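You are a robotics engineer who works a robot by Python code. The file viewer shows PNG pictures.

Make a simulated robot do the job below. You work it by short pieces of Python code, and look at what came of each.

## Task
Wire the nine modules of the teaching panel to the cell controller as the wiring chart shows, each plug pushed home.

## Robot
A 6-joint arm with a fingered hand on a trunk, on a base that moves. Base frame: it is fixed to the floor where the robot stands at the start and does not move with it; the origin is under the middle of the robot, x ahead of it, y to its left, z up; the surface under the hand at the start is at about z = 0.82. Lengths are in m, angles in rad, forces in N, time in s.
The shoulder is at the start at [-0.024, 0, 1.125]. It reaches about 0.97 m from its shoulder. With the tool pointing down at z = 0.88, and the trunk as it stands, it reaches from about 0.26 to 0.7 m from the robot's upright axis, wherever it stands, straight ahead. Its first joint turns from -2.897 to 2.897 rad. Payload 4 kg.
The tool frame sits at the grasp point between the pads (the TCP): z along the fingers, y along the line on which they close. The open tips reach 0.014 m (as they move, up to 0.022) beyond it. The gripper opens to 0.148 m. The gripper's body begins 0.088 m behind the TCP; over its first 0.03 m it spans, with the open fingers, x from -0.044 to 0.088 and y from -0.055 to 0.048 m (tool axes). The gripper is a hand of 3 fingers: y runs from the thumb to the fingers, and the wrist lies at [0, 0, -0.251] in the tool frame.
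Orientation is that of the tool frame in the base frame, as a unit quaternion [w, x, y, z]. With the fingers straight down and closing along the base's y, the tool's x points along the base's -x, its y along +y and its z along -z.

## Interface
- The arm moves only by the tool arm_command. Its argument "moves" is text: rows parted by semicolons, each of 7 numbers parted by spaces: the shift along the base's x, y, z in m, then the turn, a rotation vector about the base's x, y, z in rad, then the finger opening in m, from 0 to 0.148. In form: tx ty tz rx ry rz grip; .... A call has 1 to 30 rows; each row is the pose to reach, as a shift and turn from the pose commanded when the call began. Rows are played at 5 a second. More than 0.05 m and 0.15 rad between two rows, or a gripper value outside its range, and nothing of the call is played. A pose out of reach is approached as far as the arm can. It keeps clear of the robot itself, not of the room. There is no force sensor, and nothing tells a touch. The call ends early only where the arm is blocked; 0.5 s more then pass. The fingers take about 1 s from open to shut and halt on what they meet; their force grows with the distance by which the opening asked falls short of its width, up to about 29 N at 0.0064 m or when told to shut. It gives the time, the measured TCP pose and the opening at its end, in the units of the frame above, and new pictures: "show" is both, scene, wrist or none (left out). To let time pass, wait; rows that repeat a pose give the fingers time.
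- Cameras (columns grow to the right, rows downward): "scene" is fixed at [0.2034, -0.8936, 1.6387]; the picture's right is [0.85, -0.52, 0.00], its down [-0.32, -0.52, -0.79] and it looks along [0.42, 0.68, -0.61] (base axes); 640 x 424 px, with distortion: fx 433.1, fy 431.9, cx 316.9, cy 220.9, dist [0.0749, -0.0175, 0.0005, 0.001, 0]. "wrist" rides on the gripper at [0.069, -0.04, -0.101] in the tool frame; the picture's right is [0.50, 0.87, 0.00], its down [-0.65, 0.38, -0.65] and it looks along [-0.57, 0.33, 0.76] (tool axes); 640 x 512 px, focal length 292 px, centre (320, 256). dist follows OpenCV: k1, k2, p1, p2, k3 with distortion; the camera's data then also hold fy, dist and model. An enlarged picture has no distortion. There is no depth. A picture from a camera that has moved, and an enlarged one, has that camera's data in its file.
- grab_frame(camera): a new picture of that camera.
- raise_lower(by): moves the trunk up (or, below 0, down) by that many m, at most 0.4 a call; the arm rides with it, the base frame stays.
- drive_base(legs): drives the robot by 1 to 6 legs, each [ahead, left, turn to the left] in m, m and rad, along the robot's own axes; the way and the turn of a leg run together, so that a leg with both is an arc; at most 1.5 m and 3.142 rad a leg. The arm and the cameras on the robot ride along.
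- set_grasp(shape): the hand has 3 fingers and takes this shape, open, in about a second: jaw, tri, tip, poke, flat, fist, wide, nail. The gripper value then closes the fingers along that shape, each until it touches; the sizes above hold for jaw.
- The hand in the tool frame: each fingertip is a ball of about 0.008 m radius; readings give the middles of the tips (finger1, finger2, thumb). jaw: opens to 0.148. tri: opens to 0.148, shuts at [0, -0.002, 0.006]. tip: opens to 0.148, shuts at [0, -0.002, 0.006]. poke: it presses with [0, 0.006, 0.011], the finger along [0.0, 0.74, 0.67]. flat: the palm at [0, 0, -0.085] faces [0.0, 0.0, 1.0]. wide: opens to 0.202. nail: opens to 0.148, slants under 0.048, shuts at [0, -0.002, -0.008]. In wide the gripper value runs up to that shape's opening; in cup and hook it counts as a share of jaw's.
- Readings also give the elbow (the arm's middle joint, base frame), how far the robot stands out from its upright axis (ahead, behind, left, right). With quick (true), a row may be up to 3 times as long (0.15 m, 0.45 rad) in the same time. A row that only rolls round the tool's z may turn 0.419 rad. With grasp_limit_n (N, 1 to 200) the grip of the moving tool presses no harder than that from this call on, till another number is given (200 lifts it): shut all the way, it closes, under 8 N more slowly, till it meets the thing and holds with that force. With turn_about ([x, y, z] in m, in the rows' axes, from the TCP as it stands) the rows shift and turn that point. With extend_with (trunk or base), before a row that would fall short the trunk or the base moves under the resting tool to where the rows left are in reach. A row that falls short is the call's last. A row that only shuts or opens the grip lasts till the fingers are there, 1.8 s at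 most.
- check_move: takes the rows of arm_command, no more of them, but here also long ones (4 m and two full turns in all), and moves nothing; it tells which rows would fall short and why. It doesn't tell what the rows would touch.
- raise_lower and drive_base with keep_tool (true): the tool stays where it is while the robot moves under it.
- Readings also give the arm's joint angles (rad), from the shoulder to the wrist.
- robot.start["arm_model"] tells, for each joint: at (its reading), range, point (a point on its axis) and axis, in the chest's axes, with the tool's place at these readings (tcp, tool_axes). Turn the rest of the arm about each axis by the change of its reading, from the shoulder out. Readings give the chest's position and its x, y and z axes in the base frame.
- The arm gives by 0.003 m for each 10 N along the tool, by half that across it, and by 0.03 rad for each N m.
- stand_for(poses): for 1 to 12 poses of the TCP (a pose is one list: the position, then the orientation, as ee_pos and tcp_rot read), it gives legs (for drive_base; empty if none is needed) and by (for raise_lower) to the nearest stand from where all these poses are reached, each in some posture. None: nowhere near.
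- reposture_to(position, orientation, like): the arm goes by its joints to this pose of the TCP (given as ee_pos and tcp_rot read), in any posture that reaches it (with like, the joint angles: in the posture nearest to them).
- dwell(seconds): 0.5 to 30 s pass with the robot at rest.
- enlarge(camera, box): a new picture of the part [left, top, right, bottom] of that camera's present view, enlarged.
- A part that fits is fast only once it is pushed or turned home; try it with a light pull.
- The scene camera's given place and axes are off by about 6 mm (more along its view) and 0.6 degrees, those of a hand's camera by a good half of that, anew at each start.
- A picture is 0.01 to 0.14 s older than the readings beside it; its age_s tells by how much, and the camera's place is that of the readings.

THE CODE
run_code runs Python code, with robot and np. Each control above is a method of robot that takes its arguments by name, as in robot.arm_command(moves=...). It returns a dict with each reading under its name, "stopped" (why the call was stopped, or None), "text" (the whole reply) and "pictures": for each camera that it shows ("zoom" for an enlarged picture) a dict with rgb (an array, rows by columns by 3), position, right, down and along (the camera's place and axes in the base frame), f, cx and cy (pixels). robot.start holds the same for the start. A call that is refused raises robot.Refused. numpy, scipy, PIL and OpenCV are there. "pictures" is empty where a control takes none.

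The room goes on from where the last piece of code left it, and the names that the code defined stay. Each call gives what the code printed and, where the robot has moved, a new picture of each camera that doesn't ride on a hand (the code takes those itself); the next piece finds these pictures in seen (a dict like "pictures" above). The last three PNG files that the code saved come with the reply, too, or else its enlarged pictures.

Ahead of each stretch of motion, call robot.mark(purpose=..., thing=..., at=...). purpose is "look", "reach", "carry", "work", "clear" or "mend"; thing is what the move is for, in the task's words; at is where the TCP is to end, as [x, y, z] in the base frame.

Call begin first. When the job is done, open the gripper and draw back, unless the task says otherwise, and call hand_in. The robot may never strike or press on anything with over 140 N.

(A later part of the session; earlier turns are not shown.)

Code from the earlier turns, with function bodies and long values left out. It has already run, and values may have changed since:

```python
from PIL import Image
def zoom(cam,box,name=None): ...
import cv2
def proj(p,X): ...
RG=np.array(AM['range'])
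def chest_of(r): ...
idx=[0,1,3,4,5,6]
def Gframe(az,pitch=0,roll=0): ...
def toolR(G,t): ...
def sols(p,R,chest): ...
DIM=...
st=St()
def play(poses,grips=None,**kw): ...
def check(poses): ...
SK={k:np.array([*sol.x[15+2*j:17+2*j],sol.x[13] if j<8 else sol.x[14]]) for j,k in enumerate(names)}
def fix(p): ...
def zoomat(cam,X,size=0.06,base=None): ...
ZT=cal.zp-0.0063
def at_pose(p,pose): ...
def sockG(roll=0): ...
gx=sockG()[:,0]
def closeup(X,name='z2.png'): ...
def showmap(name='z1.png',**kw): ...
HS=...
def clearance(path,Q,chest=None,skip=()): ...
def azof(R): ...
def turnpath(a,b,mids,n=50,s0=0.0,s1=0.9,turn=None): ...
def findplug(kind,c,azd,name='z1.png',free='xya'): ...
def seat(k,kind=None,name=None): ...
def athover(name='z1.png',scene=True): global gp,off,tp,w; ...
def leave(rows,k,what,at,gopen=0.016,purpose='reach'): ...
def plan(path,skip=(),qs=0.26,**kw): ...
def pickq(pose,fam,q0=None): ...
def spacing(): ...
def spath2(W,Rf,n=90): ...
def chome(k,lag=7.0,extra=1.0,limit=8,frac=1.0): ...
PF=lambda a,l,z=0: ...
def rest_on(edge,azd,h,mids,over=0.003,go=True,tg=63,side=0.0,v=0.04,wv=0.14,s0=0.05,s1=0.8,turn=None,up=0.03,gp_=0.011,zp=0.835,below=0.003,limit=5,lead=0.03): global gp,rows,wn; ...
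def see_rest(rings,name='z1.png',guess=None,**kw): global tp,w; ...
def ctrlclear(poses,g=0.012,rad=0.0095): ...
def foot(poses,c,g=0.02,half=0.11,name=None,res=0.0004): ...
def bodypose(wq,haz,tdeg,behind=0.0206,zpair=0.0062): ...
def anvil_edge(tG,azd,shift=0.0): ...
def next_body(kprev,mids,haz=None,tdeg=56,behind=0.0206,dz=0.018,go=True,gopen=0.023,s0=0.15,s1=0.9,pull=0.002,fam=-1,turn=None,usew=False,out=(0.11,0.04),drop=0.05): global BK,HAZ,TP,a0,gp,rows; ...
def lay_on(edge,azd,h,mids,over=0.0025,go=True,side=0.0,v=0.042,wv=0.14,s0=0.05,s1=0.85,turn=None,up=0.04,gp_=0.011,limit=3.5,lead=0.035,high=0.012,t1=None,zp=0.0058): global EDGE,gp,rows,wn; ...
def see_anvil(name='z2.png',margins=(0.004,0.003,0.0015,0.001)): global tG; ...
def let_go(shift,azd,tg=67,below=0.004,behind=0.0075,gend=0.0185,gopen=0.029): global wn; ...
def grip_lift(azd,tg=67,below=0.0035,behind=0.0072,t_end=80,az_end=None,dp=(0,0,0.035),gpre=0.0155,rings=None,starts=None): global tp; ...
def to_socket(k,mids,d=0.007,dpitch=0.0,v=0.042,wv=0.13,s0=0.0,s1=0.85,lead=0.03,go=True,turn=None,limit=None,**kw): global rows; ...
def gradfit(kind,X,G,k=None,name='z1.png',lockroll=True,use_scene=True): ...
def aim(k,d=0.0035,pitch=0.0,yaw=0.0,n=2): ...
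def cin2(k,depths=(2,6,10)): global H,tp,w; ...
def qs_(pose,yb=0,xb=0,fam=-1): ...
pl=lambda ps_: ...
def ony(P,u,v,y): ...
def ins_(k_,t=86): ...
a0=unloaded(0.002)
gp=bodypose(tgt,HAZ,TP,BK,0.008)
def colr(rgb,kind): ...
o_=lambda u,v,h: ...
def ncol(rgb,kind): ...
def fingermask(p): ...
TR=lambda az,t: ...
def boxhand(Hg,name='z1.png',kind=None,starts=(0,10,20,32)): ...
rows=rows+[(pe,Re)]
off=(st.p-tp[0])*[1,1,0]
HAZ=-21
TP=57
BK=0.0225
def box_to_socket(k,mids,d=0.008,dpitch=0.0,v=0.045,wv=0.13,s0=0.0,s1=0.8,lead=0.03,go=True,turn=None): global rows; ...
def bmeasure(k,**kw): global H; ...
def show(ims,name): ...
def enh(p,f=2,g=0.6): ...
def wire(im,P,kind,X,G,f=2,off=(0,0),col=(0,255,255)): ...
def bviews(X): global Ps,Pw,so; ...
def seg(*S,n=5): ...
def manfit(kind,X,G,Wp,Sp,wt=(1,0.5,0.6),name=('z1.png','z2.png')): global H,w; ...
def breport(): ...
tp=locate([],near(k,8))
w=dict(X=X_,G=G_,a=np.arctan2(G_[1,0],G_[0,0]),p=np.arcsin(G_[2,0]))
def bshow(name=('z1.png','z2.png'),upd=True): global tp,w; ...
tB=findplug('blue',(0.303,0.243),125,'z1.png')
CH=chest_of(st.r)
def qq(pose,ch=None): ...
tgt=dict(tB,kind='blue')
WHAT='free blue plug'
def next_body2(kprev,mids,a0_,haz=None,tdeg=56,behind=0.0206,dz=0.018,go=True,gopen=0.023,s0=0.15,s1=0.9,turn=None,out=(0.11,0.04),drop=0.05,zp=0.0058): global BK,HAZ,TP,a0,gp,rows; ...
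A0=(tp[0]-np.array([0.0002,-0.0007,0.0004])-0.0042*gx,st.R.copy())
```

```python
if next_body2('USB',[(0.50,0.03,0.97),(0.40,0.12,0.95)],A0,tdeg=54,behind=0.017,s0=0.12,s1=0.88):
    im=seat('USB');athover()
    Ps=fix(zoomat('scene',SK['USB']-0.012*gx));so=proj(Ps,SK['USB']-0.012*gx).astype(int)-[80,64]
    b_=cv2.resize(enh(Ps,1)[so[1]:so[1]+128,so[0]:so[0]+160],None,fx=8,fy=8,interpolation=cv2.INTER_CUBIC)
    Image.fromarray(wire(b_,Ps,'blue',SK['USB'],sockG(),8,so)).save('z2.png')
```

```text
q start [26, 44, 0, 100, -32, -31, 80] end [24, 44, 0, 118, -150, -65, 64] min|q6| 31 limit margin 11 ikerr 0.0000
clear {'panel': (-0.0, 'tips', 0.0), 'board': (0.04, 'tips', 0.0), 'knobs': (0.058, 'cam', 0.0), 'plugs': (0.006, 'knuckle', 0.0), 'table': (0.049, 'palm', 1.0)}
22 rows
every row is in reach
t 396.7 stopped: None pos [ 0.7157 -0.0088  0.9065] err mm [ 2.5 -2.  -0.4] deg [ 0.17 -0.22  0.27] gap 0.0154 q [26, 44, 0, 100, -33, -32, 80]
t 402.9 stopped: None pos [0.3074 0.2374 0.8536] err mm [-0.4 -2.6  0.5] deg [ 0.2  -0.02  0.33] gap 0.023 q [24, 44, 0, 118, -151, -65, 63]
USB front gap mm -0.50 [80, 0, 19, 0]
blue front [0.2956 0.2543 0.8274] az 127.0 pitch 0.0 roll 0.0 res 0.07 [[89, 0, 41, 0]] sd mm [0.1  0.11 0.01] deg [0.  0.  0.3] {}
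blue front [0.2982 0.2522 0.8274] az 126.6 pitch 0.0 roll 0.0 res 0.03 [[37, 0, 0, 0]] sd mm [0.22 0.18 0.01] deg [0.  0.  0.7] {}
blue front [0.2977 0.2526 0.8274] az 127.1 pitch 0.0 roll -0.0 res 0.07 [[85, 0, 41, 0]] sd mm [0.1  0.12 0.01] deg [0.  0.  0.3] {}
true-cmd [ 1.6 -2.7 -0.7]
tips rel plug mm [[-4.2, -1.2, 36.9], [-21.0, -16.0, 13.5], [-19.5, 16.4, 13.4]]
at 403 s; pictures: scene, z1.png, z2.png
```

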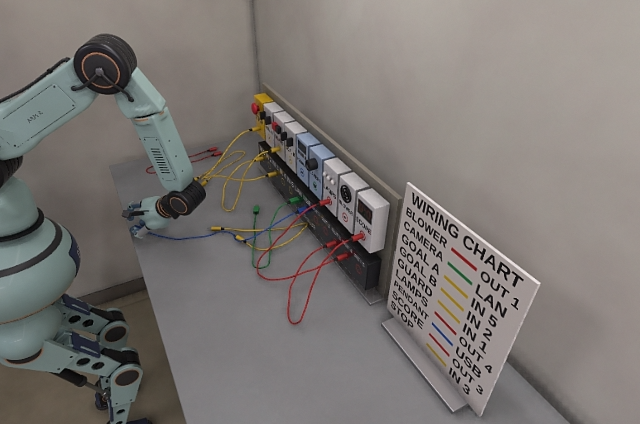

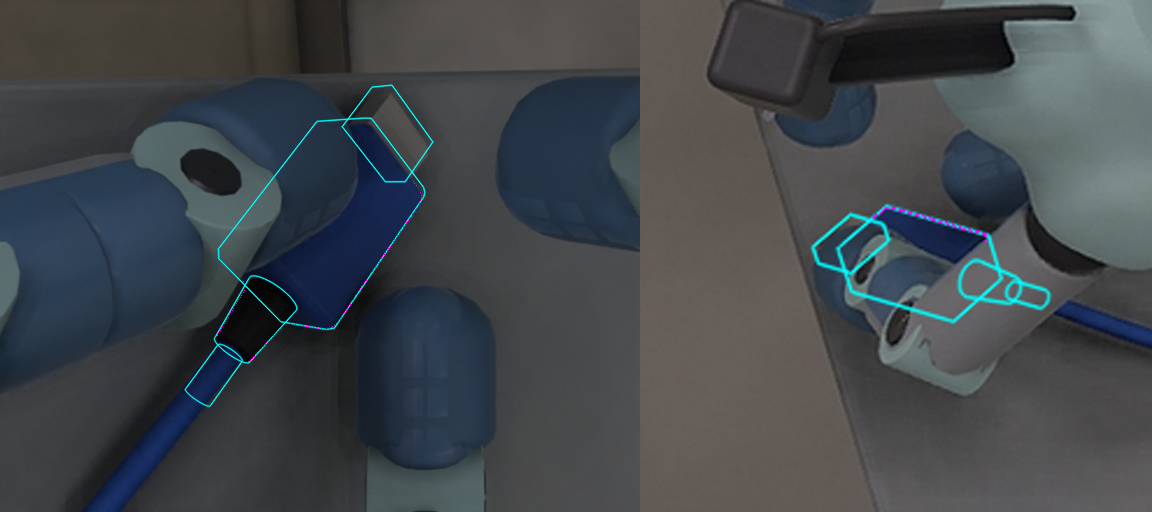

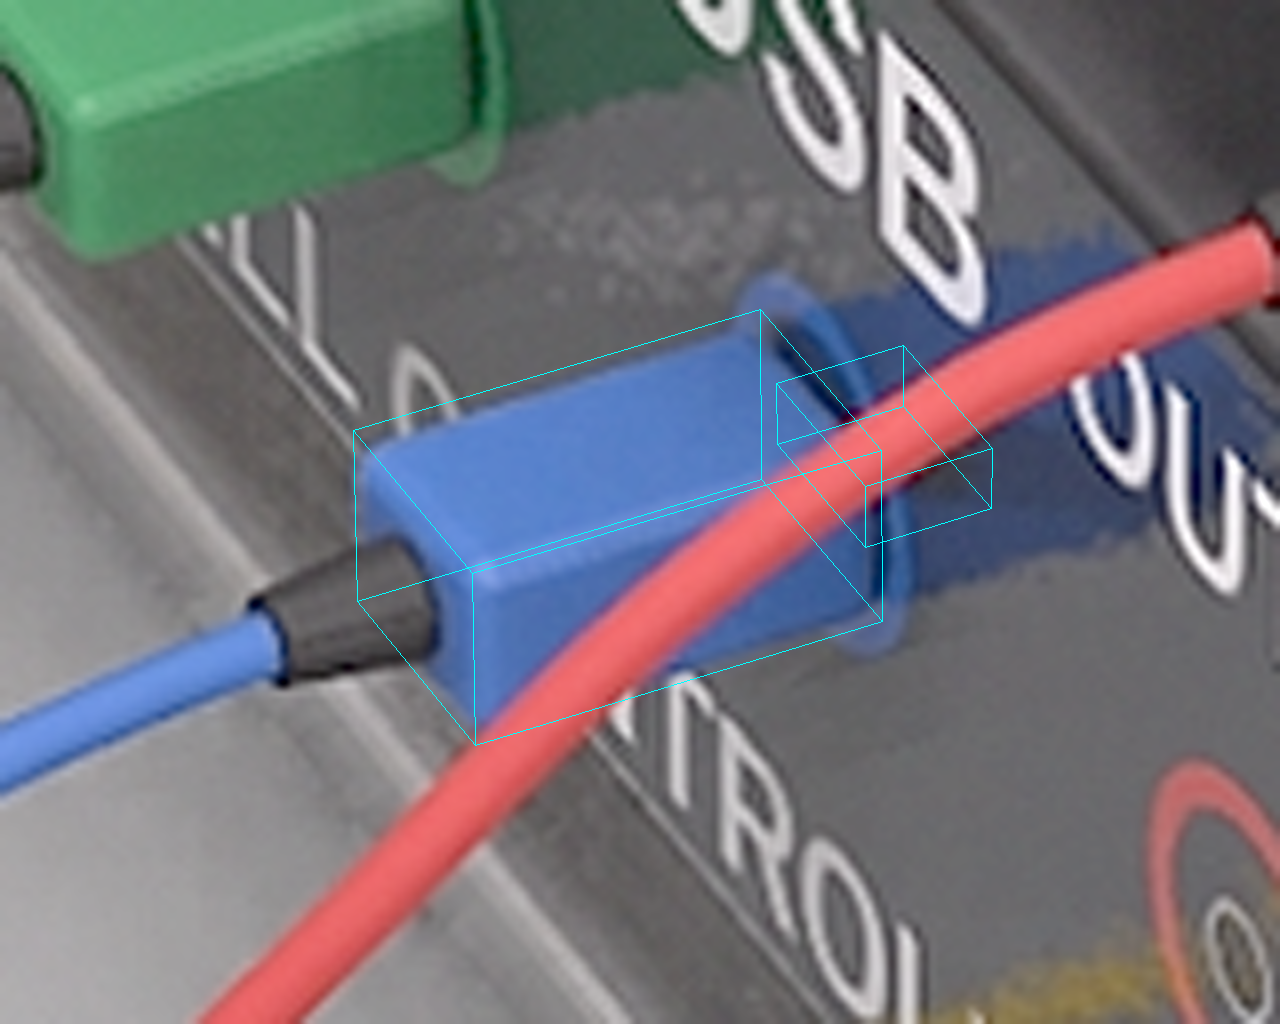

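```python
im,g=showmap('z1.png',x0=0.25,x1=0.8,y0=-0.3,y1=0.35,res=0.0006)
p=zoom('scene',[190,170,360,283]);Image.fromarray(enh(p,2,0.8)).save('z2.png')
```

```text
at 403 s; pictures: z1.png, z2.png
```

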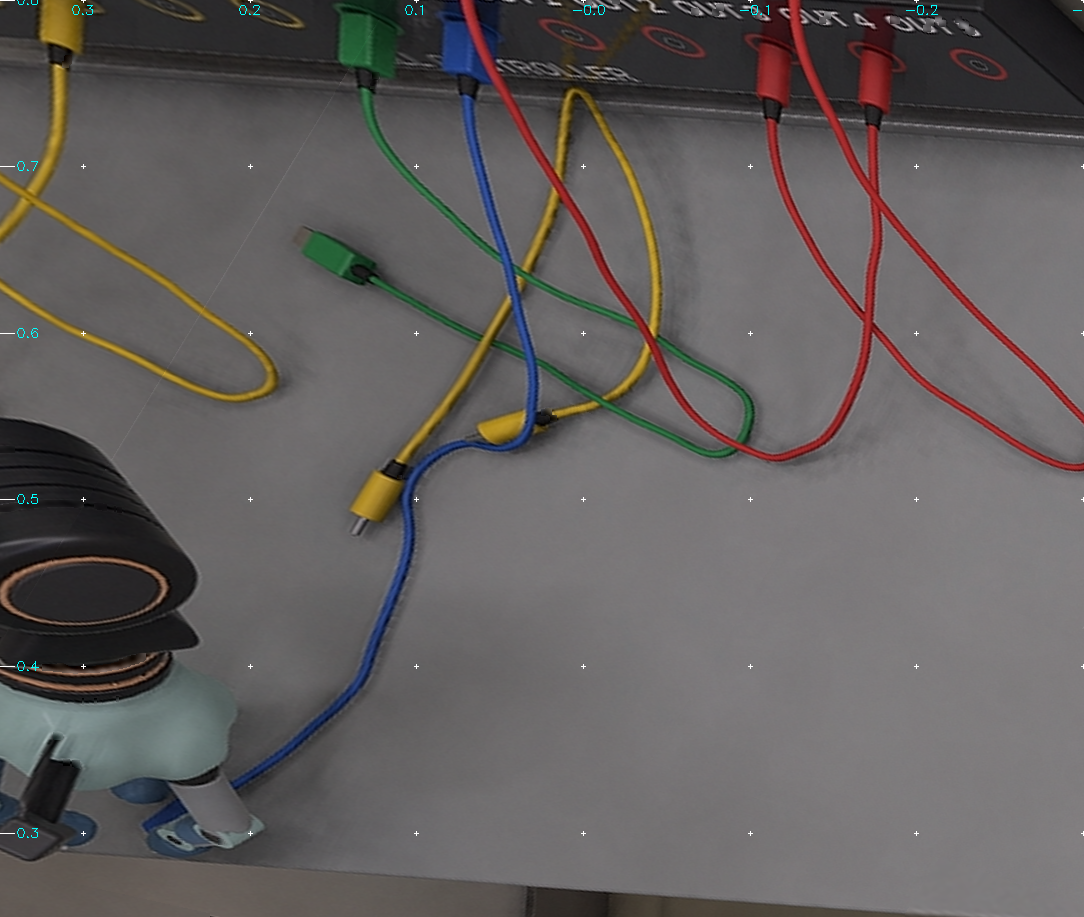

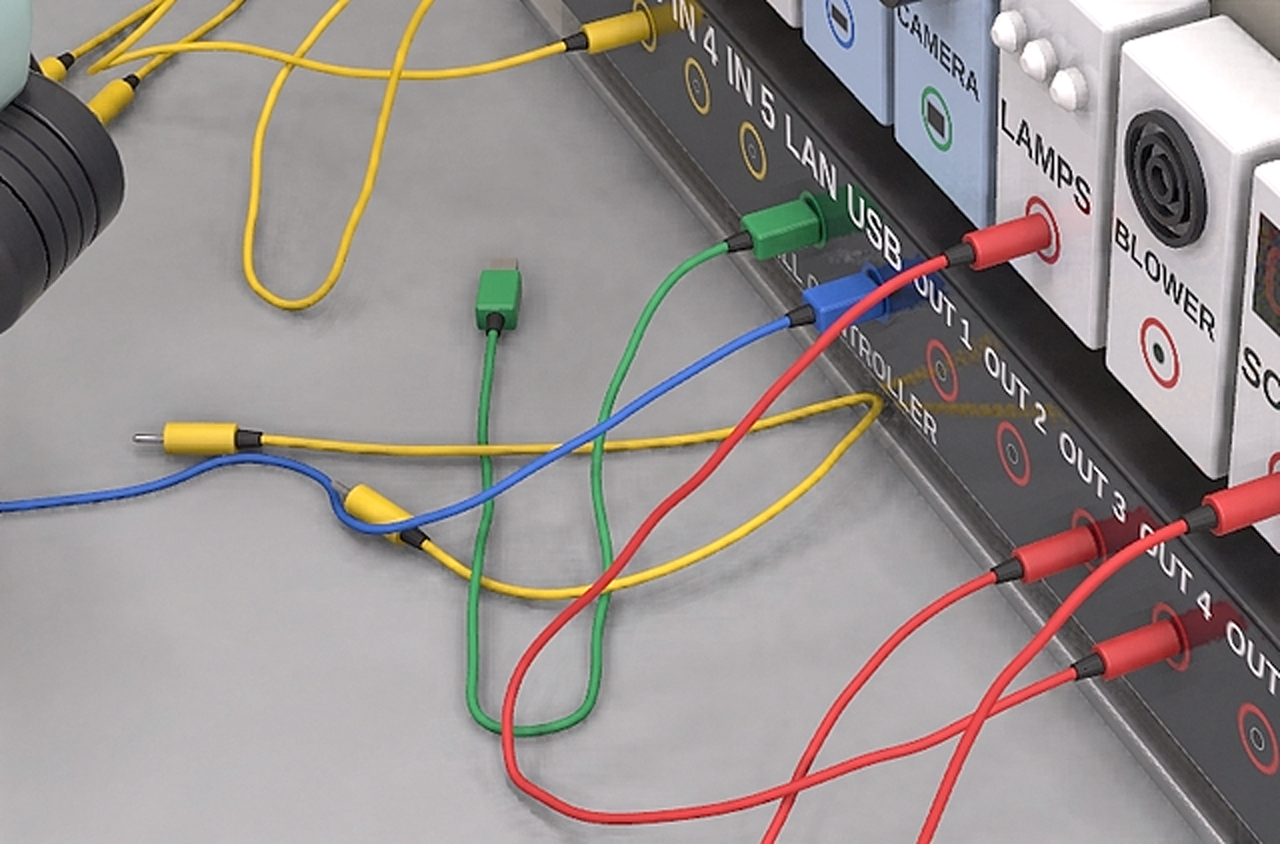

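```python
p0,R0=bodypose(w,126.5,54,0.017,0.0058);p0=p0+off
G1=Gframe(np.radians(60));wn=dict(X=np.array([0.452,0.0,ZT+0.0065])+0.0139*G1[:,0],G=G1,a=np.radians(60))
p1,R1=bodypose(wn,60,54,0.018,0.0072)
W=[list(p0+[0,0,0.007])+[126.5,54],[0.312,0.228,0.885,125,54],[0.32,0.18,0.985,115,54],[0.325,0.07,1.04,98,54],[0.322,-0.05,1.0,80,54],[0.338,-0.10,0.925,68,54],[0.39,-0.075,0.868,60,54],list(p1-0.018*G1[:,0]+[0,0,0.012])+[60,54],list(p1+[0,0,0.003])+[60,54]]
path=spath2(W,lambda a_,t_:toolR(Gframe(a_),t_));rows=[path[0]]+plan(path,v=0.045,w=0.14)+[(p1,R1)]
print(check([(p0,R0)]+rows).split('\n')[0]);print([np.round(p_,3).tolist() for p_,_ in rows]);print([round(np.linalg.norm(p_-(SK['USB']-0.04*gx)),2) for p_,_ in rows])
```

```text
q start [23, 45, 0, 118, -151, -64, 63] end [53, 55, 0, 95, -122, -71, 82] min|q6| 64 limit margin 11 ikerr 0.0000
clear {'table': (0.035, 'palm', 1.0)}
17 rows
every row is in reach
[[0.306, 0.242, 0.842], [0.309, 0.235, 0.863], [0.314, 0.221, 0.905], [0.317, 0.205, 0.946], [0.32, 0.182, 0.983], [0.322, 0.149, 1.012], [0.324, 0.109, 1.032], [0.325, 0.066, 1.04], [0.324, 0.022, 1.036], [0.322, -0.019, 1.02], [0.322, -0.056, 0.995], [0.326, -0.085, 0.962], [0.339, -0.1, 0.924], [0.364, -0.093, 0.888], [0.394, -0.071, 0.866], [0.425, -0.041, 0.856], [0.444, -0.013, 0.846], [0.45, -0.003, 0.84], [0.45, -0.003, 0.837]]
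[np.float64(0.47), np.float64(0.46), np.float64(0.45), np.float64(0.44), np.float64(0.43), np.float64(0.42), np.float64(0.41), np.float64(0.41), np.float64(0.4), np.float64(0.39), np.float64(0.39), np.float64(0.38), np.float64(0.37), np.float64(0.34), np.float64(0.31), np.float64(0.28), np.float64(0.26), np.float64(0.25), np.float64(0.25)]
at 403 s; pictures: scene
```

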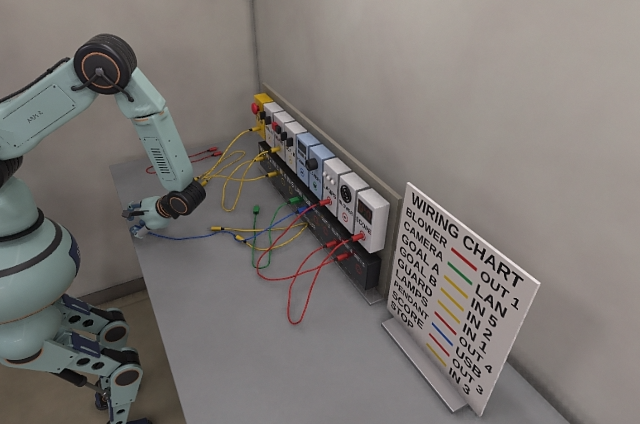

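```python
robot.mark(purpose='reach',thing=WHAT,at=[float(x) for x in p0])
r=play([(p0+[0,0,z_],R0) for z_ in(0.011,0.004,0,0,0,0)],[0.027,0.027,0.022,0.013,0.013,0.013],grasp_limit_n=7);print(r['fingertips'],'spacing %.1f'%spacing())
if 26<spacing()<34:
    robot.mark(purpose='carry',thing=WHAT+': lay it and its lead clear of the yellow plugs',at=[float(x) for x in p1])
    r=play(rows);print(r['fingertips'],'spacing %.1f'%spacing())
closeup(wn['X']-0.014*G1[:,0]);im,g=showmap('z1.png',x0=0.25,x1=0.8,y0=-0.3,y1=0.35,res=0.0006)
```

```text
t 404.3 stopped: None pos [0.305  0.239  0.8359] err mm [-0.9 -3.3  0.8] deg [ 0.2   0.3  -0.17] gap 0.0216 q [24, 47, 0, 117, -151, -64, 62]
[[0.0066, 0.0043, 0.0012], [-0.0135, 0.0105, 0.0054], [0.0004, -0.0132, 0.003]] spacing 27.6
t 408.6 stopped: None pos [ 0.4485 -0.006   0.8384] err mm [-1.7 -3.   1.9] deg [0.07 0.29 0.15] gap 0.0173 q [54, 55, 0, 95, -123, -71, 82]
[[0.0101, 0.0062, 0.0046], [-0.0142, 0.0088, 0.0057], [-0.0003, -0.0164, 0.0048]] spacing 28.8
at 409 s; pictures: scene, z2.png, z1.png
```

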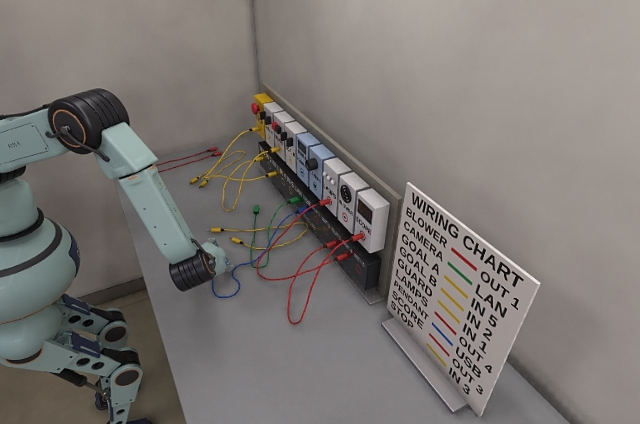

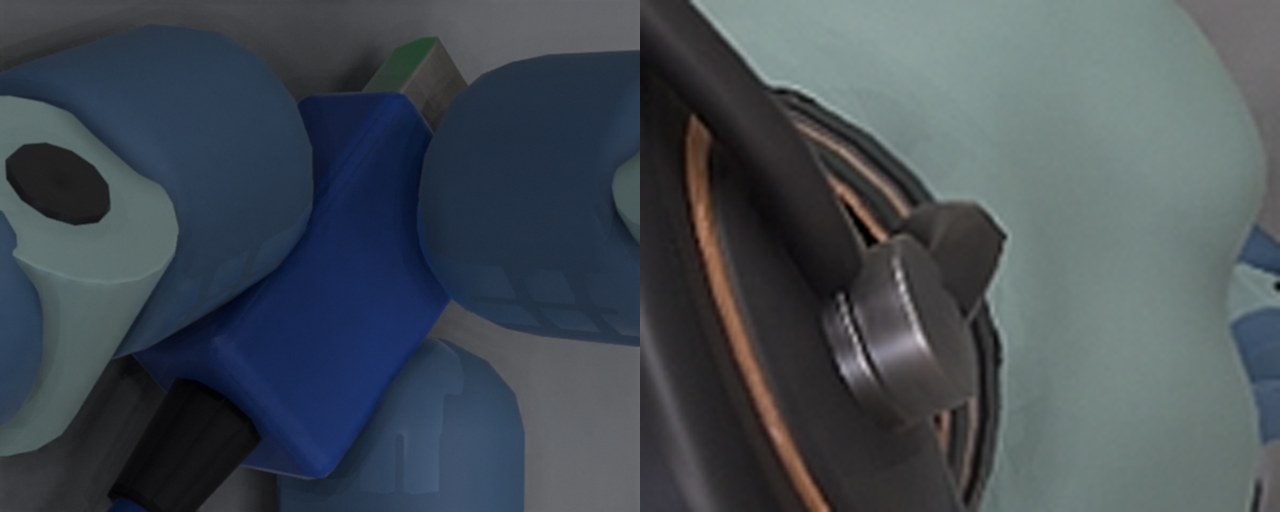

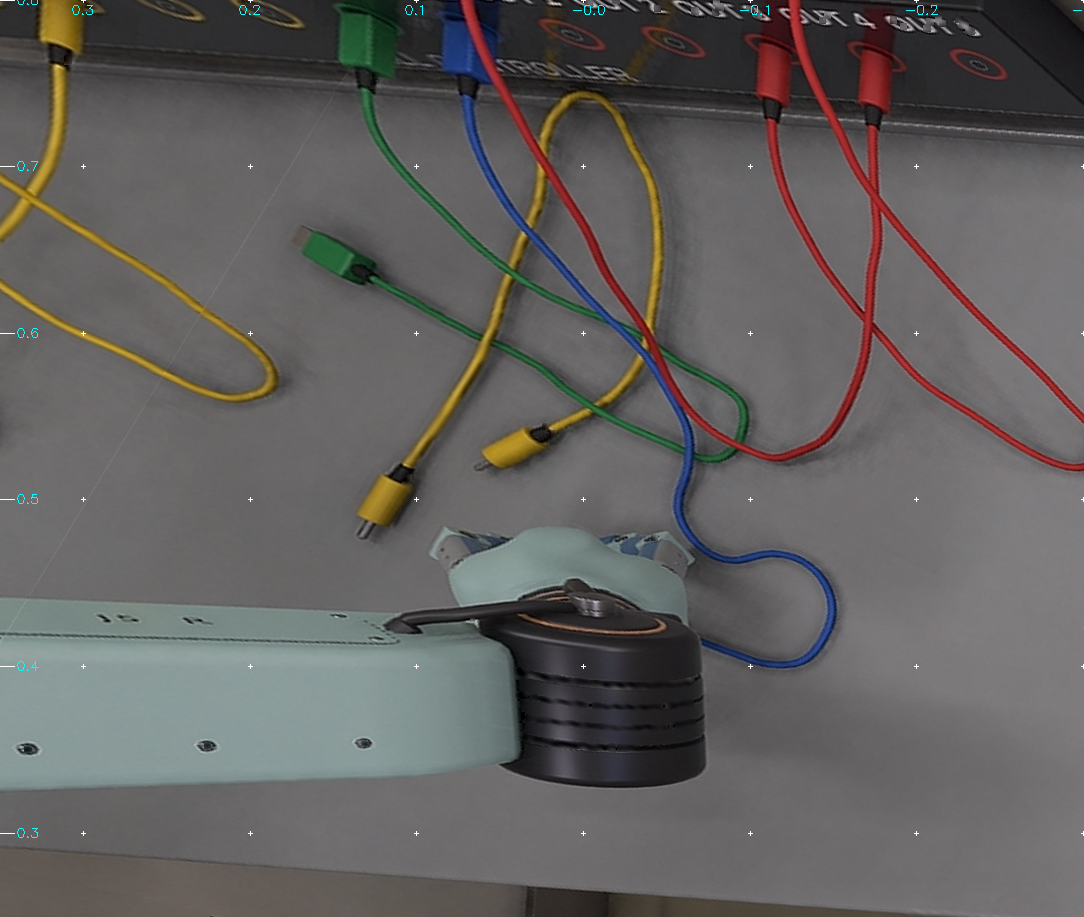

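```python
tY=findplug('yellow',(0.497,0.119),152,'z1.png');tYR=findplug('yellow',(0.529,0.042),118,'z3.png')
tG=findplug('green',(0.642,0.147),62,'z3.png')
CH=chest_of(st.r)
for az in(130,135,140,150):
    for T in(42,48,54):
        print(az,T,qq(bodypose(tY,az,T,0.0206)))
foot([bodypose(tY,135,48,0.0206)],(0.54,0.08),0.022,name='z2.png')
```

```text
yellow front [0.4882 0.127  0.8273] az 147.0 pitch -0.0 roll 0.0 res 0.08 [[90, 0, 22, 0]] sd mm [0.1  0.14 0.01] deg [0.  0.  0.4] {}
yellow front [0.5248 0.0533 0.8273] az 117.8 pitch 0.0 roll 0.0 res 0.12 [[88, 0, 16, 0]] sd mm [0.17 0.11 0.01] deg [0.  0.  0.3] {}
green front [0.6521 0.1588 0.8274] az 59.4 pitch 0.0 roll 0.0 res 0.10 [[74, 0, 5, 0]] sd mm [0.2  0.11 0.01] deg [0.  0.  0.3] {}
130 42 [([24, 59, 71, -161, -84, 75], 3)]
130 48 [([25, 63, 64, -159, -92, 76], 4)]
130 54 [([26, 69, 56, 22, 100, -104], 14), ([26, 69, 56, -158, -100, 76], 6)]
135 42 [([23, 59, 69, -163, -85, 73], 0)]
135 48 [([24, 64, 61, -162, -94, 74], 1)]
135 54 [([24, 70, 53, -161, -102, 74], 3)]
140 42 [([22, 60, 67, -166, -87, 71], -1)]
140 48 [([22, 65, 59, -165, -95, 71], 0)]
140 54 [([23, 71, 51, -164, -104, 72], 0)]
150 42 [([20, 61, 65, -171, -89, 66], -6)]
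150 48 [([20, 66, 56, -170, -98, 66], -6), ([20, 66, 56, 10, 98, -114], 17)]
150 54 [([20, 72, 47, -170, -107, 67], -5), ([20, 72, 47, 10, 107, -113], 7)]
at 409 s; pictures: z1.png, z3.png, z2.png
```

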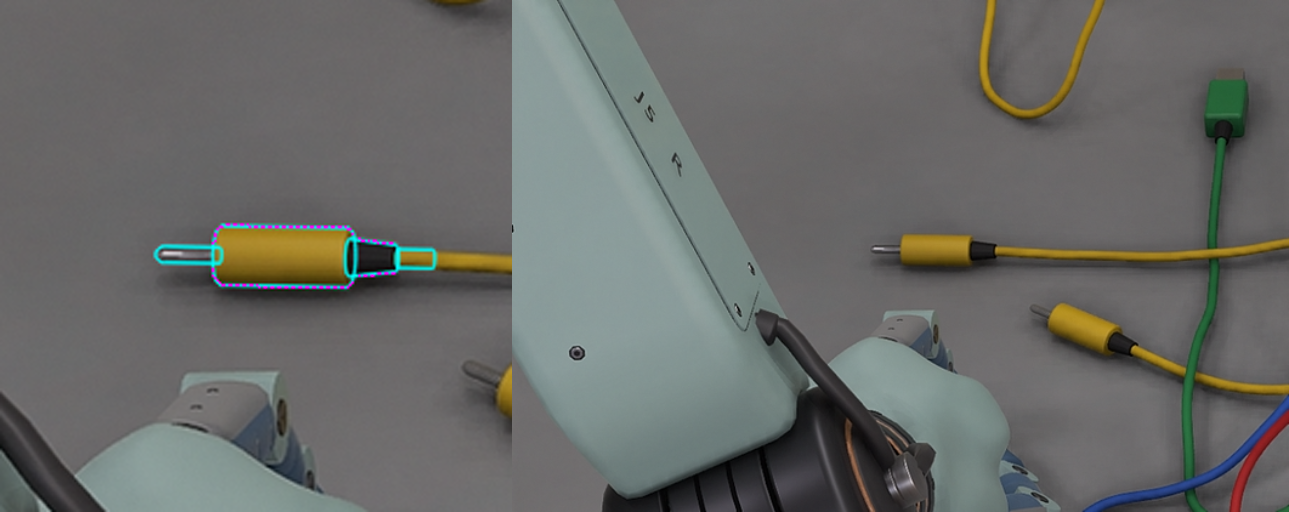

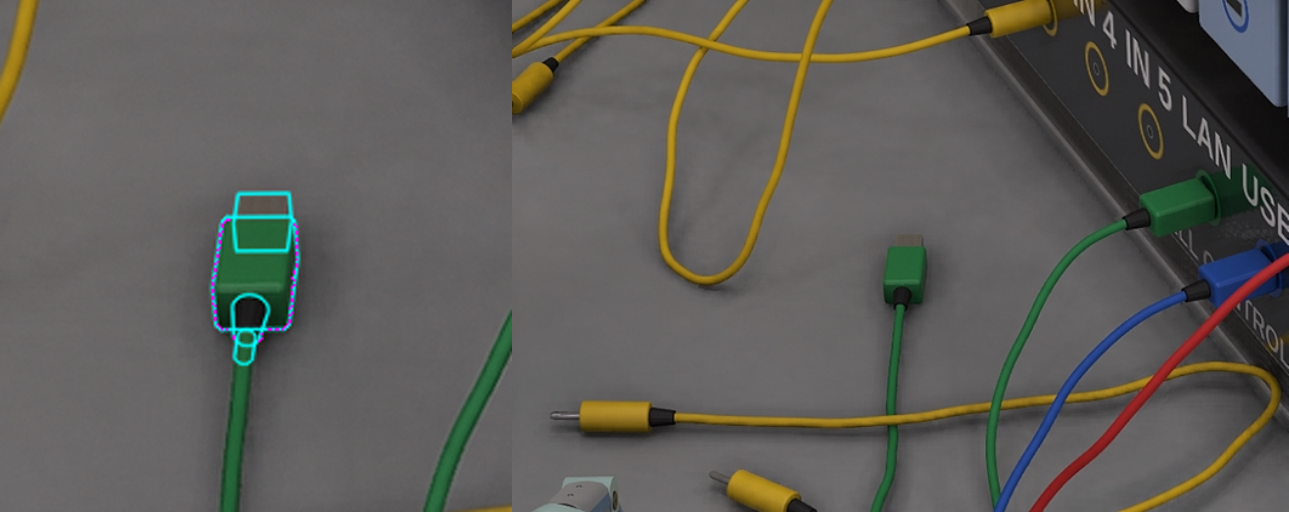

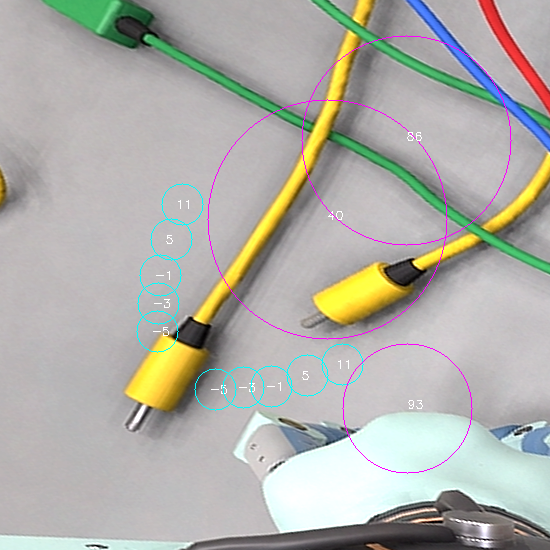

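```python
tgt=dict(tY,kind='yellow');k='IN5';WHAT='yellow plug for IN 5'
def from_table(mids,haz,tdeg,behind=0.0206,dz=0.018,go=True,gopen=0.023,grel=0.026,s0=0.1,s1=0.92,turn=None,drop=0.04,zp=0.0058,up=0.04):
    global gp,rows,BK,HAZ,TP
    HAZ=haz;BK=behind;TP=tdeg;gp=bodypose(tgt,HAZ,TP,BK,zp);hov=(gp[0]+[0,0,dz],gp[1]);a_=(st.p+[0,0,0.004],st.R.copy())
    rows=plan(turnpath(a_,hov,[a_[0]+[0,0,up]]+[np.array(m) for m in mids]+[hov[0]+[0,0,drop]],s0=s0,s1=s1,turn=turn))
    c_=check([a_]+rows+[gp]);print(c_[:300]);c_=c_.split('\n')[0]
    if not go or 'every row' not in c_: print([np.round(p_,3).tolist()+[int(np.degrees(azof(R_)))] for p_,R_ in rows]);return
    robot.mark(purpose='reach',thing=WHAT,at=[float(x) for x in gp[0]])
    play([(st.p+[0,0,0.001],st.R),a_]+rows,[grel]*4+[gopen]*(len(rows)-2));return True
from_table([(0.45,0.08,0.89),(0.48,0.14,0.89)],138,48,go=False)
clearance([gp,gp],[pickq(gp,-1)]*2)
```

```text
q start [53, 55, 0, 95, -122, -71, 82] end [23, 63, 0, 61, -164, -96, 72] min|q6| 71 limit margin 0 ikerr 0.0000
clear {'panel': (0.023, 'wrist', 1.0), 'knobs': (0.02, 'wrist', 0.86), 'plugs': (0.057, 'wrist', 1.0), 'table': (0.036, 'palm', 0.0)}
13 rows
every row is in reach
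fingertips at the last pose, as now bent (base frame): [[0.497, 0.122, 0.841], [0.515, 0.126, 0.825], [0.496, 0.104, 0.825]]
[[0.451, 0.005, 0.858, 60], [0.452, 0.023, 0.87, 67], [0.455, 0.042, 0.877, 74], [0.459, 0.059, 0.882, 81], [0.463, 0.074, 0.884, 89], [0.468, 0.087, 0.886, 96], [0.474, 0.099, 0.887, 103], [0.48, 0.108, 0.887, 110], [0.486, 0.114, 0.885, 118], [0.493, 0.118, 0.882, 125], [0.499, 0.119, 0.876, 132], [0.503, 0.117, 0.865, 137], [0.504, 0.117, 0.853, 138]]
clear {'panel': (0.022, 'wrist', 0.0), 'knobs': (0.032, 'wrist', 0.0), 'plugs': (0.055, 'wrist', 0.0), 'table': (0.04, 'palm', 1.0)}
at 409 s; pictures: scene
```

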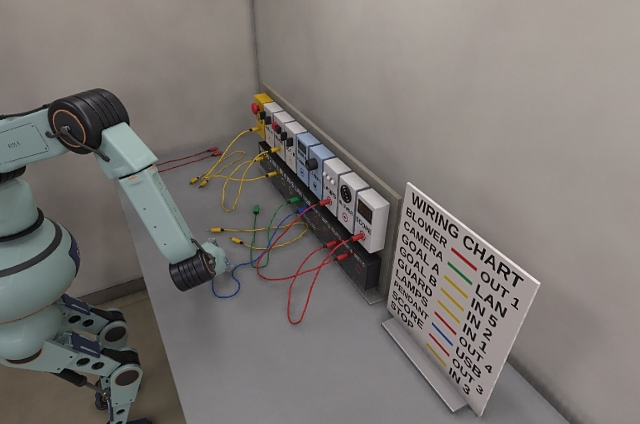

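```python
if from_table([(0.45,0.08,0.89),(0.475,0.14,0.885)],137,46,drop=0.03):
    athover()
    tB=findplug('blue',(0.452,0.0),60,'z2.png');tG=findplug('green',(0.645,0.147),60,'z3.png')
```

```text
q start [53, 55, 0, 95, -122, -71, 82] end [23, 61, 0, 64, -164, -93, 73] min|q6| 71 limit margin 0 ikerr 0.0000
clear {'panel': (0.029, 'wrist', 0.98), 'knobs': (0.024, 'wrist', 0.94), 'table': (0.036, 'palm', 0.0)}
13 rows
every row is in reach
fingertips at the last pose, as now bent (base frame): [[0.496, 0.123, 0.84], [0.515, 0.125, 0.825], [0.496, 0.104, 0.825]]
t 412.0 stopped: None pos [0.5032 0.116  0.8531] err mm [-1.  -0.9  0.1] deg [ 0.02  0.16 -0.19] gap 0.0235 q [23, 61, 0, 64, -164, -93, 73]
yellow front [0.4866 0.1286 0.8273] az 147.3 pitch 0.0 roll 0.0 res 0.05 [[105, 0, 46, 0]] sd mm [0.08 0.07 0.01] deg [0.  0.  0.2] {}
yellow front [0.4883 0.1267 0.8273] az 143.4 pitch 0.0 roll 0.0 res 0.11 [[26, 0, 2, 0]] sd mm [0.16 0.2  0.01] deg [0.  0.  0.8] {}
yellow front [0.4879 0.1273 0.8273] az 147.3 pitch 0.0 roll 0.0 res 0.04 [[105, 0, 46, 0]] sd mm [0.08 0.08 0.01] deg [0.  0.  0.3] {}
true-cmd [ 0.6 -1.5 -0.2]
tips rel plug mm [[-3.5, -2.6, 34.1], [-25.7, -14.9, 13.6], [-20.0, 17.3, 14.2]]
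blue front [0.4575 0.0048 0.8274] az 46.9 pitch -0.0 roll 0.0 res 0.17 [[92, 0, 11, 0]] sd mm [0.13 0.12 0.01] deg [0.  0.  0.3] {}
green front [0.6519 0.159  0.8274] az 60.2 pitch 0.0 roll 0.0 res 0.14 [[45, 0, 5, 0]] sd mm [0.25 0.14 0.01] deg [0.  0.  0.5] {}
at 412 s; pictures: scene, z1.png, z2.png, z3.png
```

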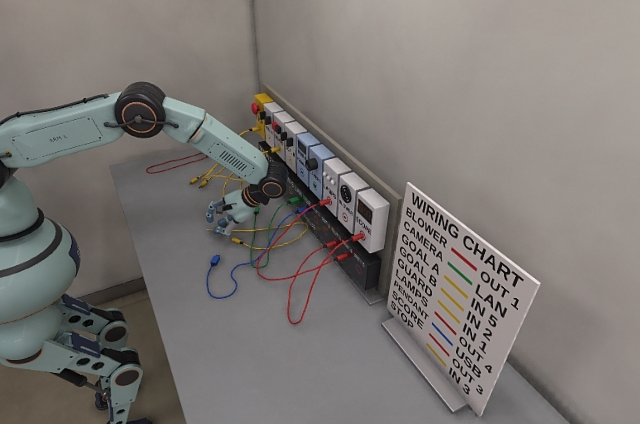

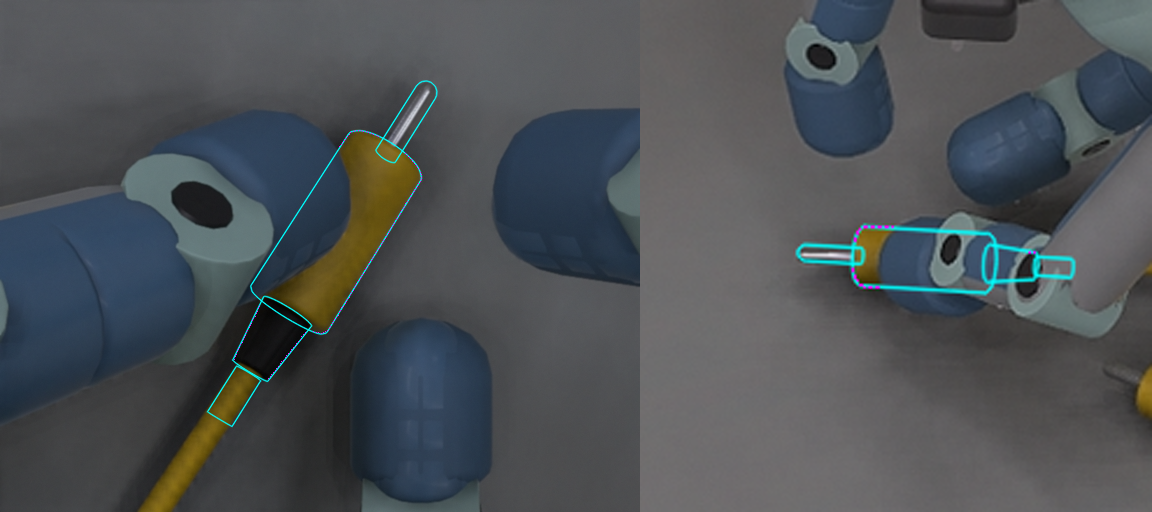

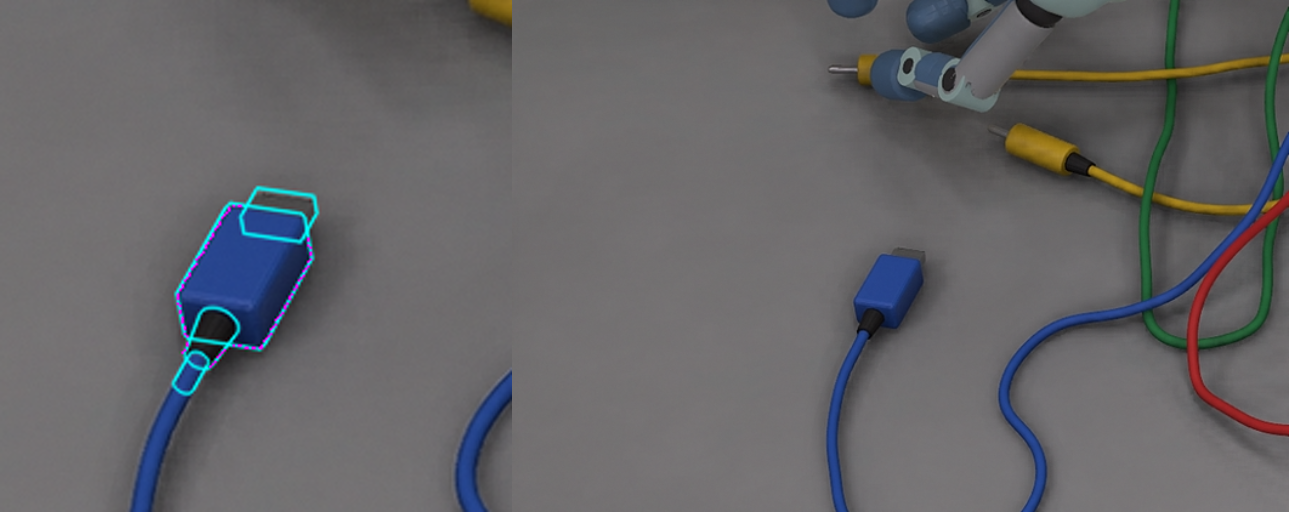

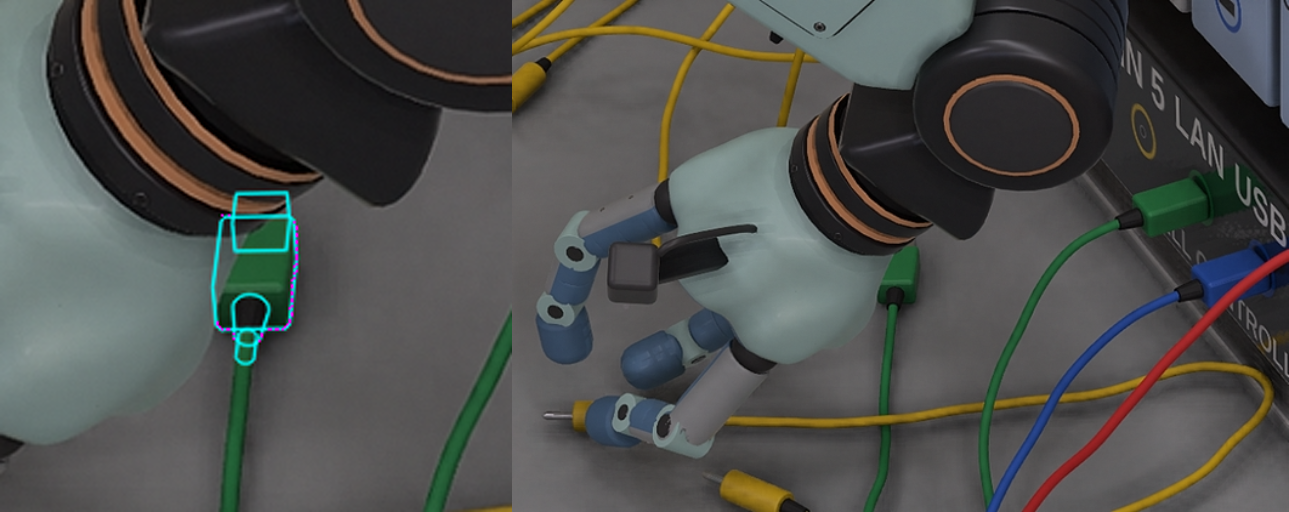

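```python
tG=dict(X=np.array([0.6521,0.1588,0.8274]),G=Gframe(np.radians(59.6)),a=np.radians(59.6),kind='green')
def lay_on2(edge,azd,h,Wm,over=0.0035,go=True,v=0.044,wv=0.14,gp_=0.011,limit=3.5,lead=0.035,high=0.012,t1=None,zp=0.0058):
    global rows,wn,gp,EDGE
    kind=tgt['kind'];L=DIM[kind]['L'];rad=DIM[kind].get('r') or DIM[kind]['h']/2;t1=t1 or TP
    p0,R0=bodypose(w,HAZ,TP,BK,zp);p0=p0+off;G1=Gframe(np.radians(azd));Xf=np.array(edge)+(L-over)*G1[:,0];Xf[2]=ZT+h+rad;wn=dict(X=Xf,G=G1,a=np.radians(azd));EDGE=np.array(edge)
    p1,R1=bodypose(wn,azd,t1,BK,0.0075+h)
    a=(p0+[0,0,0.007],R0);b=p1-0.005*G1[:,0]+[0,0,0.005]
    W=[list(a[0])+[HAZ,TP]]+[list(x) for x in Wm]+[list(b-lead*G1[:,0]+[0,0,high])+[azd,t1],list(b)+[azd,t1]]
    rows=[a]+plan(spath2(W,TR),v=v,w=wv)+[(p1,R1)]
    c_=check([(p0,R0)]+rows).split('\n')[0];print(c_,p0,p1)
    if not go or 'every row' not in c_: print([np.round(p_,3).tolist()+[int(np.degrees(azof(R_)))] for p_,R_ in rows]);return
    g0=st.g;robot.mark(purpose='reach',thing=WHAT,at=[float(x) for x in p0])
    play([(p0+[0,0,z_],R0) for z_ in(min(0.009,st.p[2]-p0[2]-0.002),0.003,0,0,0,0)],[g0,g0,g0-0.003]+[gp_]*3,grasp_limit_n=limit);print(st.r['fingertips'],'spacing %.1f'%spacing())
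    if not(23<spacing()<33): print('PINCH DOUBTFUL');return
    robot.mark(purpose='carry',thing=WHAT+': rest it with its tail free to regrip',at=[float(x) for x in p1])
    play(rows,[gp_]*len(rows));print(st.r['fingertips'],'spacing %.1f'%spacing());return True
BK=0.0198
e=anvil_edge(tG,4,0.002)
Wm=[[0.485,0.135,0.862,131,46],[0.438,0.175,0.868,108,46],[0.43,0.175,0.868,80,46],[0.475,0.16,0.868,50,46],[0.54,0.15,0.868,20,47]]
lay_on2(e,4,0.013,Wm,go=False,t1=48)
```

```text
supported length 19.9 mm
q start [23, 62, 0, 65, -163, -91, 73] end [15, 40, 0, 119, -27, -36, 71] min|q6| 36 limit margin 1 ikerr 0.0000
clear {'panel': (0.031, 'wrist', 0.0), 'knobs': (0.03, 'wrist', 0.0), 'table': (0.049, 'palm', 0.0)}
20 rows
every row is in reach [0.5027 0.1193 0.835 ] [0.6425 0.1486 0.8497]
[[0.503, 0.119, 0.842, 137], [0.492, 0.129, 0.856, 133], [0.47, 0.15, 0.868, 125], [0.452, 0.167, 0.869, 118], [0.441, 0.174, 0.868, 110], [0.435, 0.176, 0.868, 103], [0.433, 0.176, 0.868, 95], [0.431, 0.176, 0.868, 87], [0.43, 0.175, 0.868, 80], [0.432, 0.173, 0.868, 72], [0.44, 0.17, 0.868, 64], [0.456, 0.165, 0.868, 57], [0.476, 0.16, 0.868, 49], [0.492, 0.156, 0.868, 42], [0.507, 0.154, 0.867, 34], [0.523, 0.152, 0.867, 26], [0.542, 0.15, 0.868, 19], [0.563, 0.148, 0.869, 11], [0.594, 0.146, 0.868, 4], [0.626, 0.147, 0.859, 4], [0.638, 0.148, 0.855, 4], [0.643, 0.149, 0.85, 4]]
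at 412 s; pictures: scene
```

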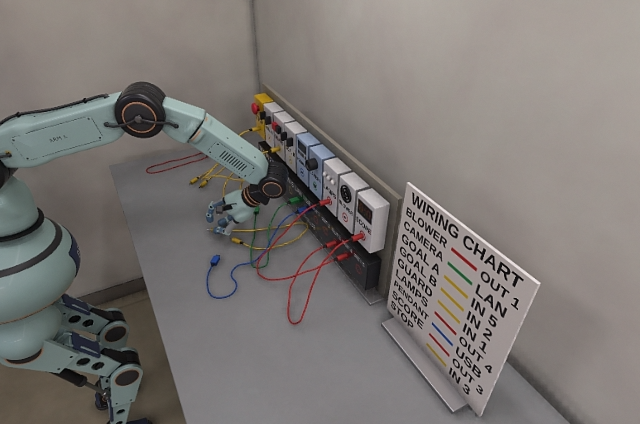

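```python
if lay_on2(e,4,0.013,Wm,t1=48,v=0.046,wv=0.145):
    see_rest(['IN5','IN4','IN2','GOALB','PENDANT']);f_=see_anvil()
```

```text
q start [23, 62, 0, 65, -163, -91, 73] end [15, 40, 0, 119, -27, -36, 71] min|q6| 36 limit margin 1 ikerr 0.0000
clear {'panel': (0.031, 'wrist', 0.0), 'knobs': (0.03, 'wrist', 0.0), 'table': (0.049, 'palm', 0.0)}
19 rows
every row is in reach [0.5027 0.1193 0.835 ] [0.6425 0.1486 0.8497]
t 413.6 stopped: None pos [0.5032 0.1167 0.8375] err mm [ 0.5 -2.6  2.5] deg [-0.12  0.2  -0.26] gap 0.0187 q [23, 63, 0, 63, -164, -92, 73]
[[0.0106, 0.0062, 0.0041], [-0.0132, 0.0092, 0.0051], [-0.0003, -0.0136, 0.0038]] spacing 26.2
t 418.2 stopped: None pos [0.6433 0.1472 0.8505] err mm [ 0.8 -1.4  0.8] deg [ 0.11 -0.13  0.3 ] gap 0.0141 q [15, 41, 0, 117, -28, -36, 71]
[[0.0102, 0.0052, 0.0037], [-0.0118, 0.0079, 0.0056], [0.0001, -0.0134, 0.005]] spacing 24.4
true [0.6436 0.1471 0.8519] true-cmd mm [ 1.12 -1.53  2.15] [ 0.08 -0.15  0.27] 2
scores [125, 124, 77, 76, 76] front [0.6651 0.1504 0.84  ] az 13.4 pitch 0.0 roll -1.5 shoulder in panel frame [-109.2  120.7   19.1]
tips rel plug mm [[-11.3, 0.2, 18.0], [-23.7, -10.9, 3.2], [-20.5, 13.3, 4.0]]
green front [0.653  0.1546 0.8274] az 48.7 pitch 0.0 roll -0.0 res 0.19 [[34, 0, 27, 0], [11, 0, 4, 0]] sd mm [0.15 0.19 0.01] deg [0.  0.  0.5] {}
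plug front/shoulder rel anvil centre [array([ 18.8, -11.9,  12.6]), array([-4.1,  4.3, 12.5])]
at 418 s; pictures: scene, z1.png, z2.png
```

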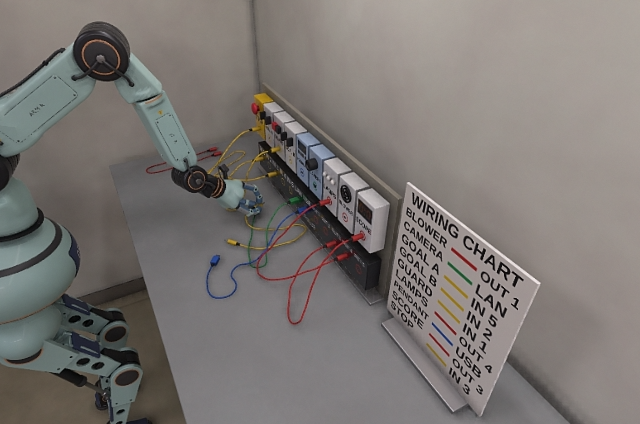

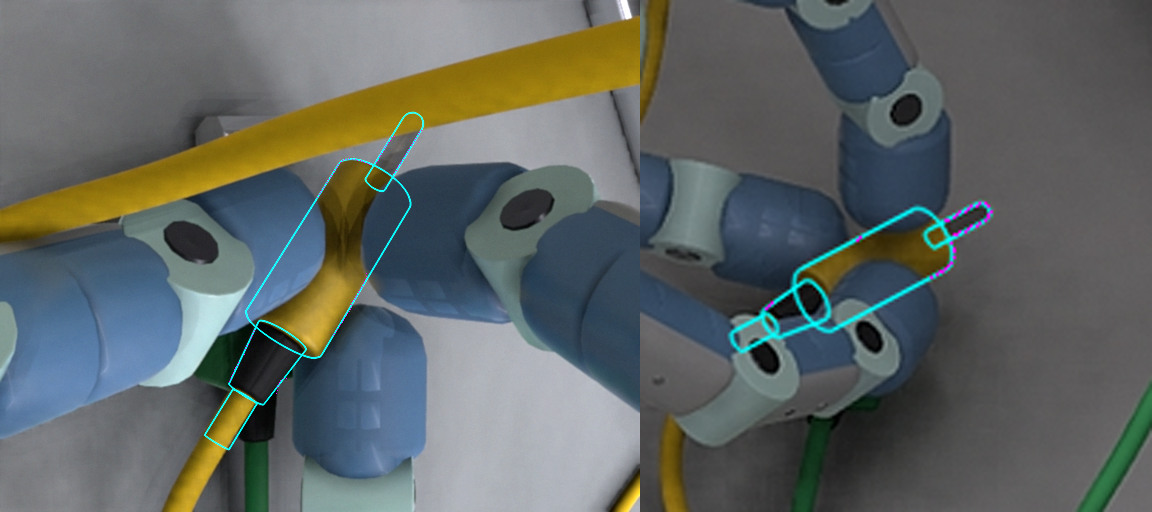

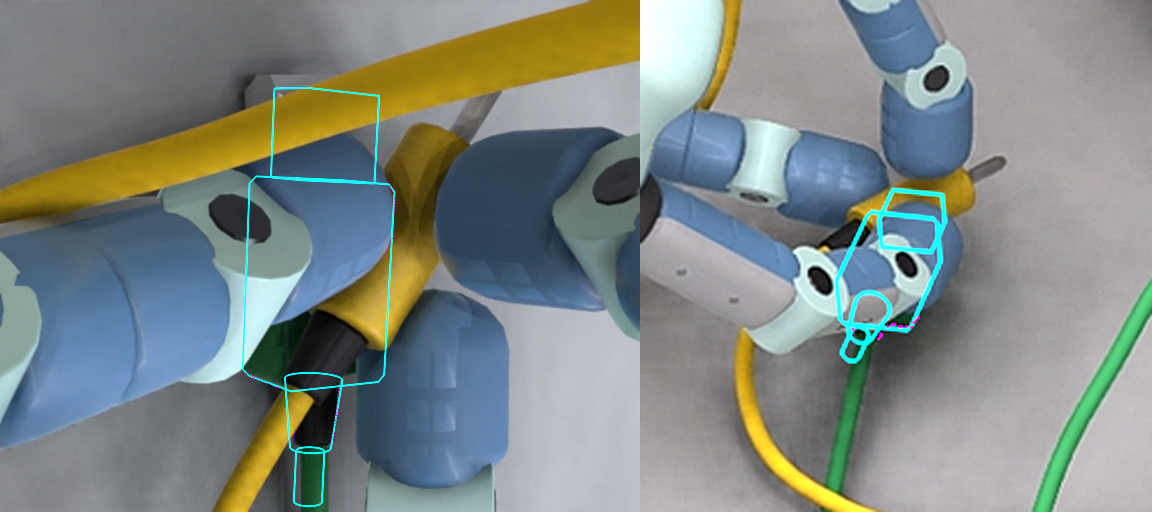

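```python
im,g=showmap('z1.png',x0=0.42,x1=0.78,y0=-0.15,y1=0.3,res=0.0004)
p=robot.grab_frame(camera='wrist')['pictures']['wrist'];Pw=at_pose(p,tp)
a_=enh(p,2,0.7);a_=wire(a_,Pw,'green',tG['X'],tG['G']);Image.fromarray(a_).save('z2.png')
c=tG['X']-0.0139*tG['G'][:,0];Pw=at_pose(zoomat('wrist',c,0.07),tp);Image.fromarray(wire(enh(Pw),Pw,'green',tG['X'],tG['G'])).save('z3.png')
```

```text
at 418 s; pictures: z1.png, z2.png, z3.png
```

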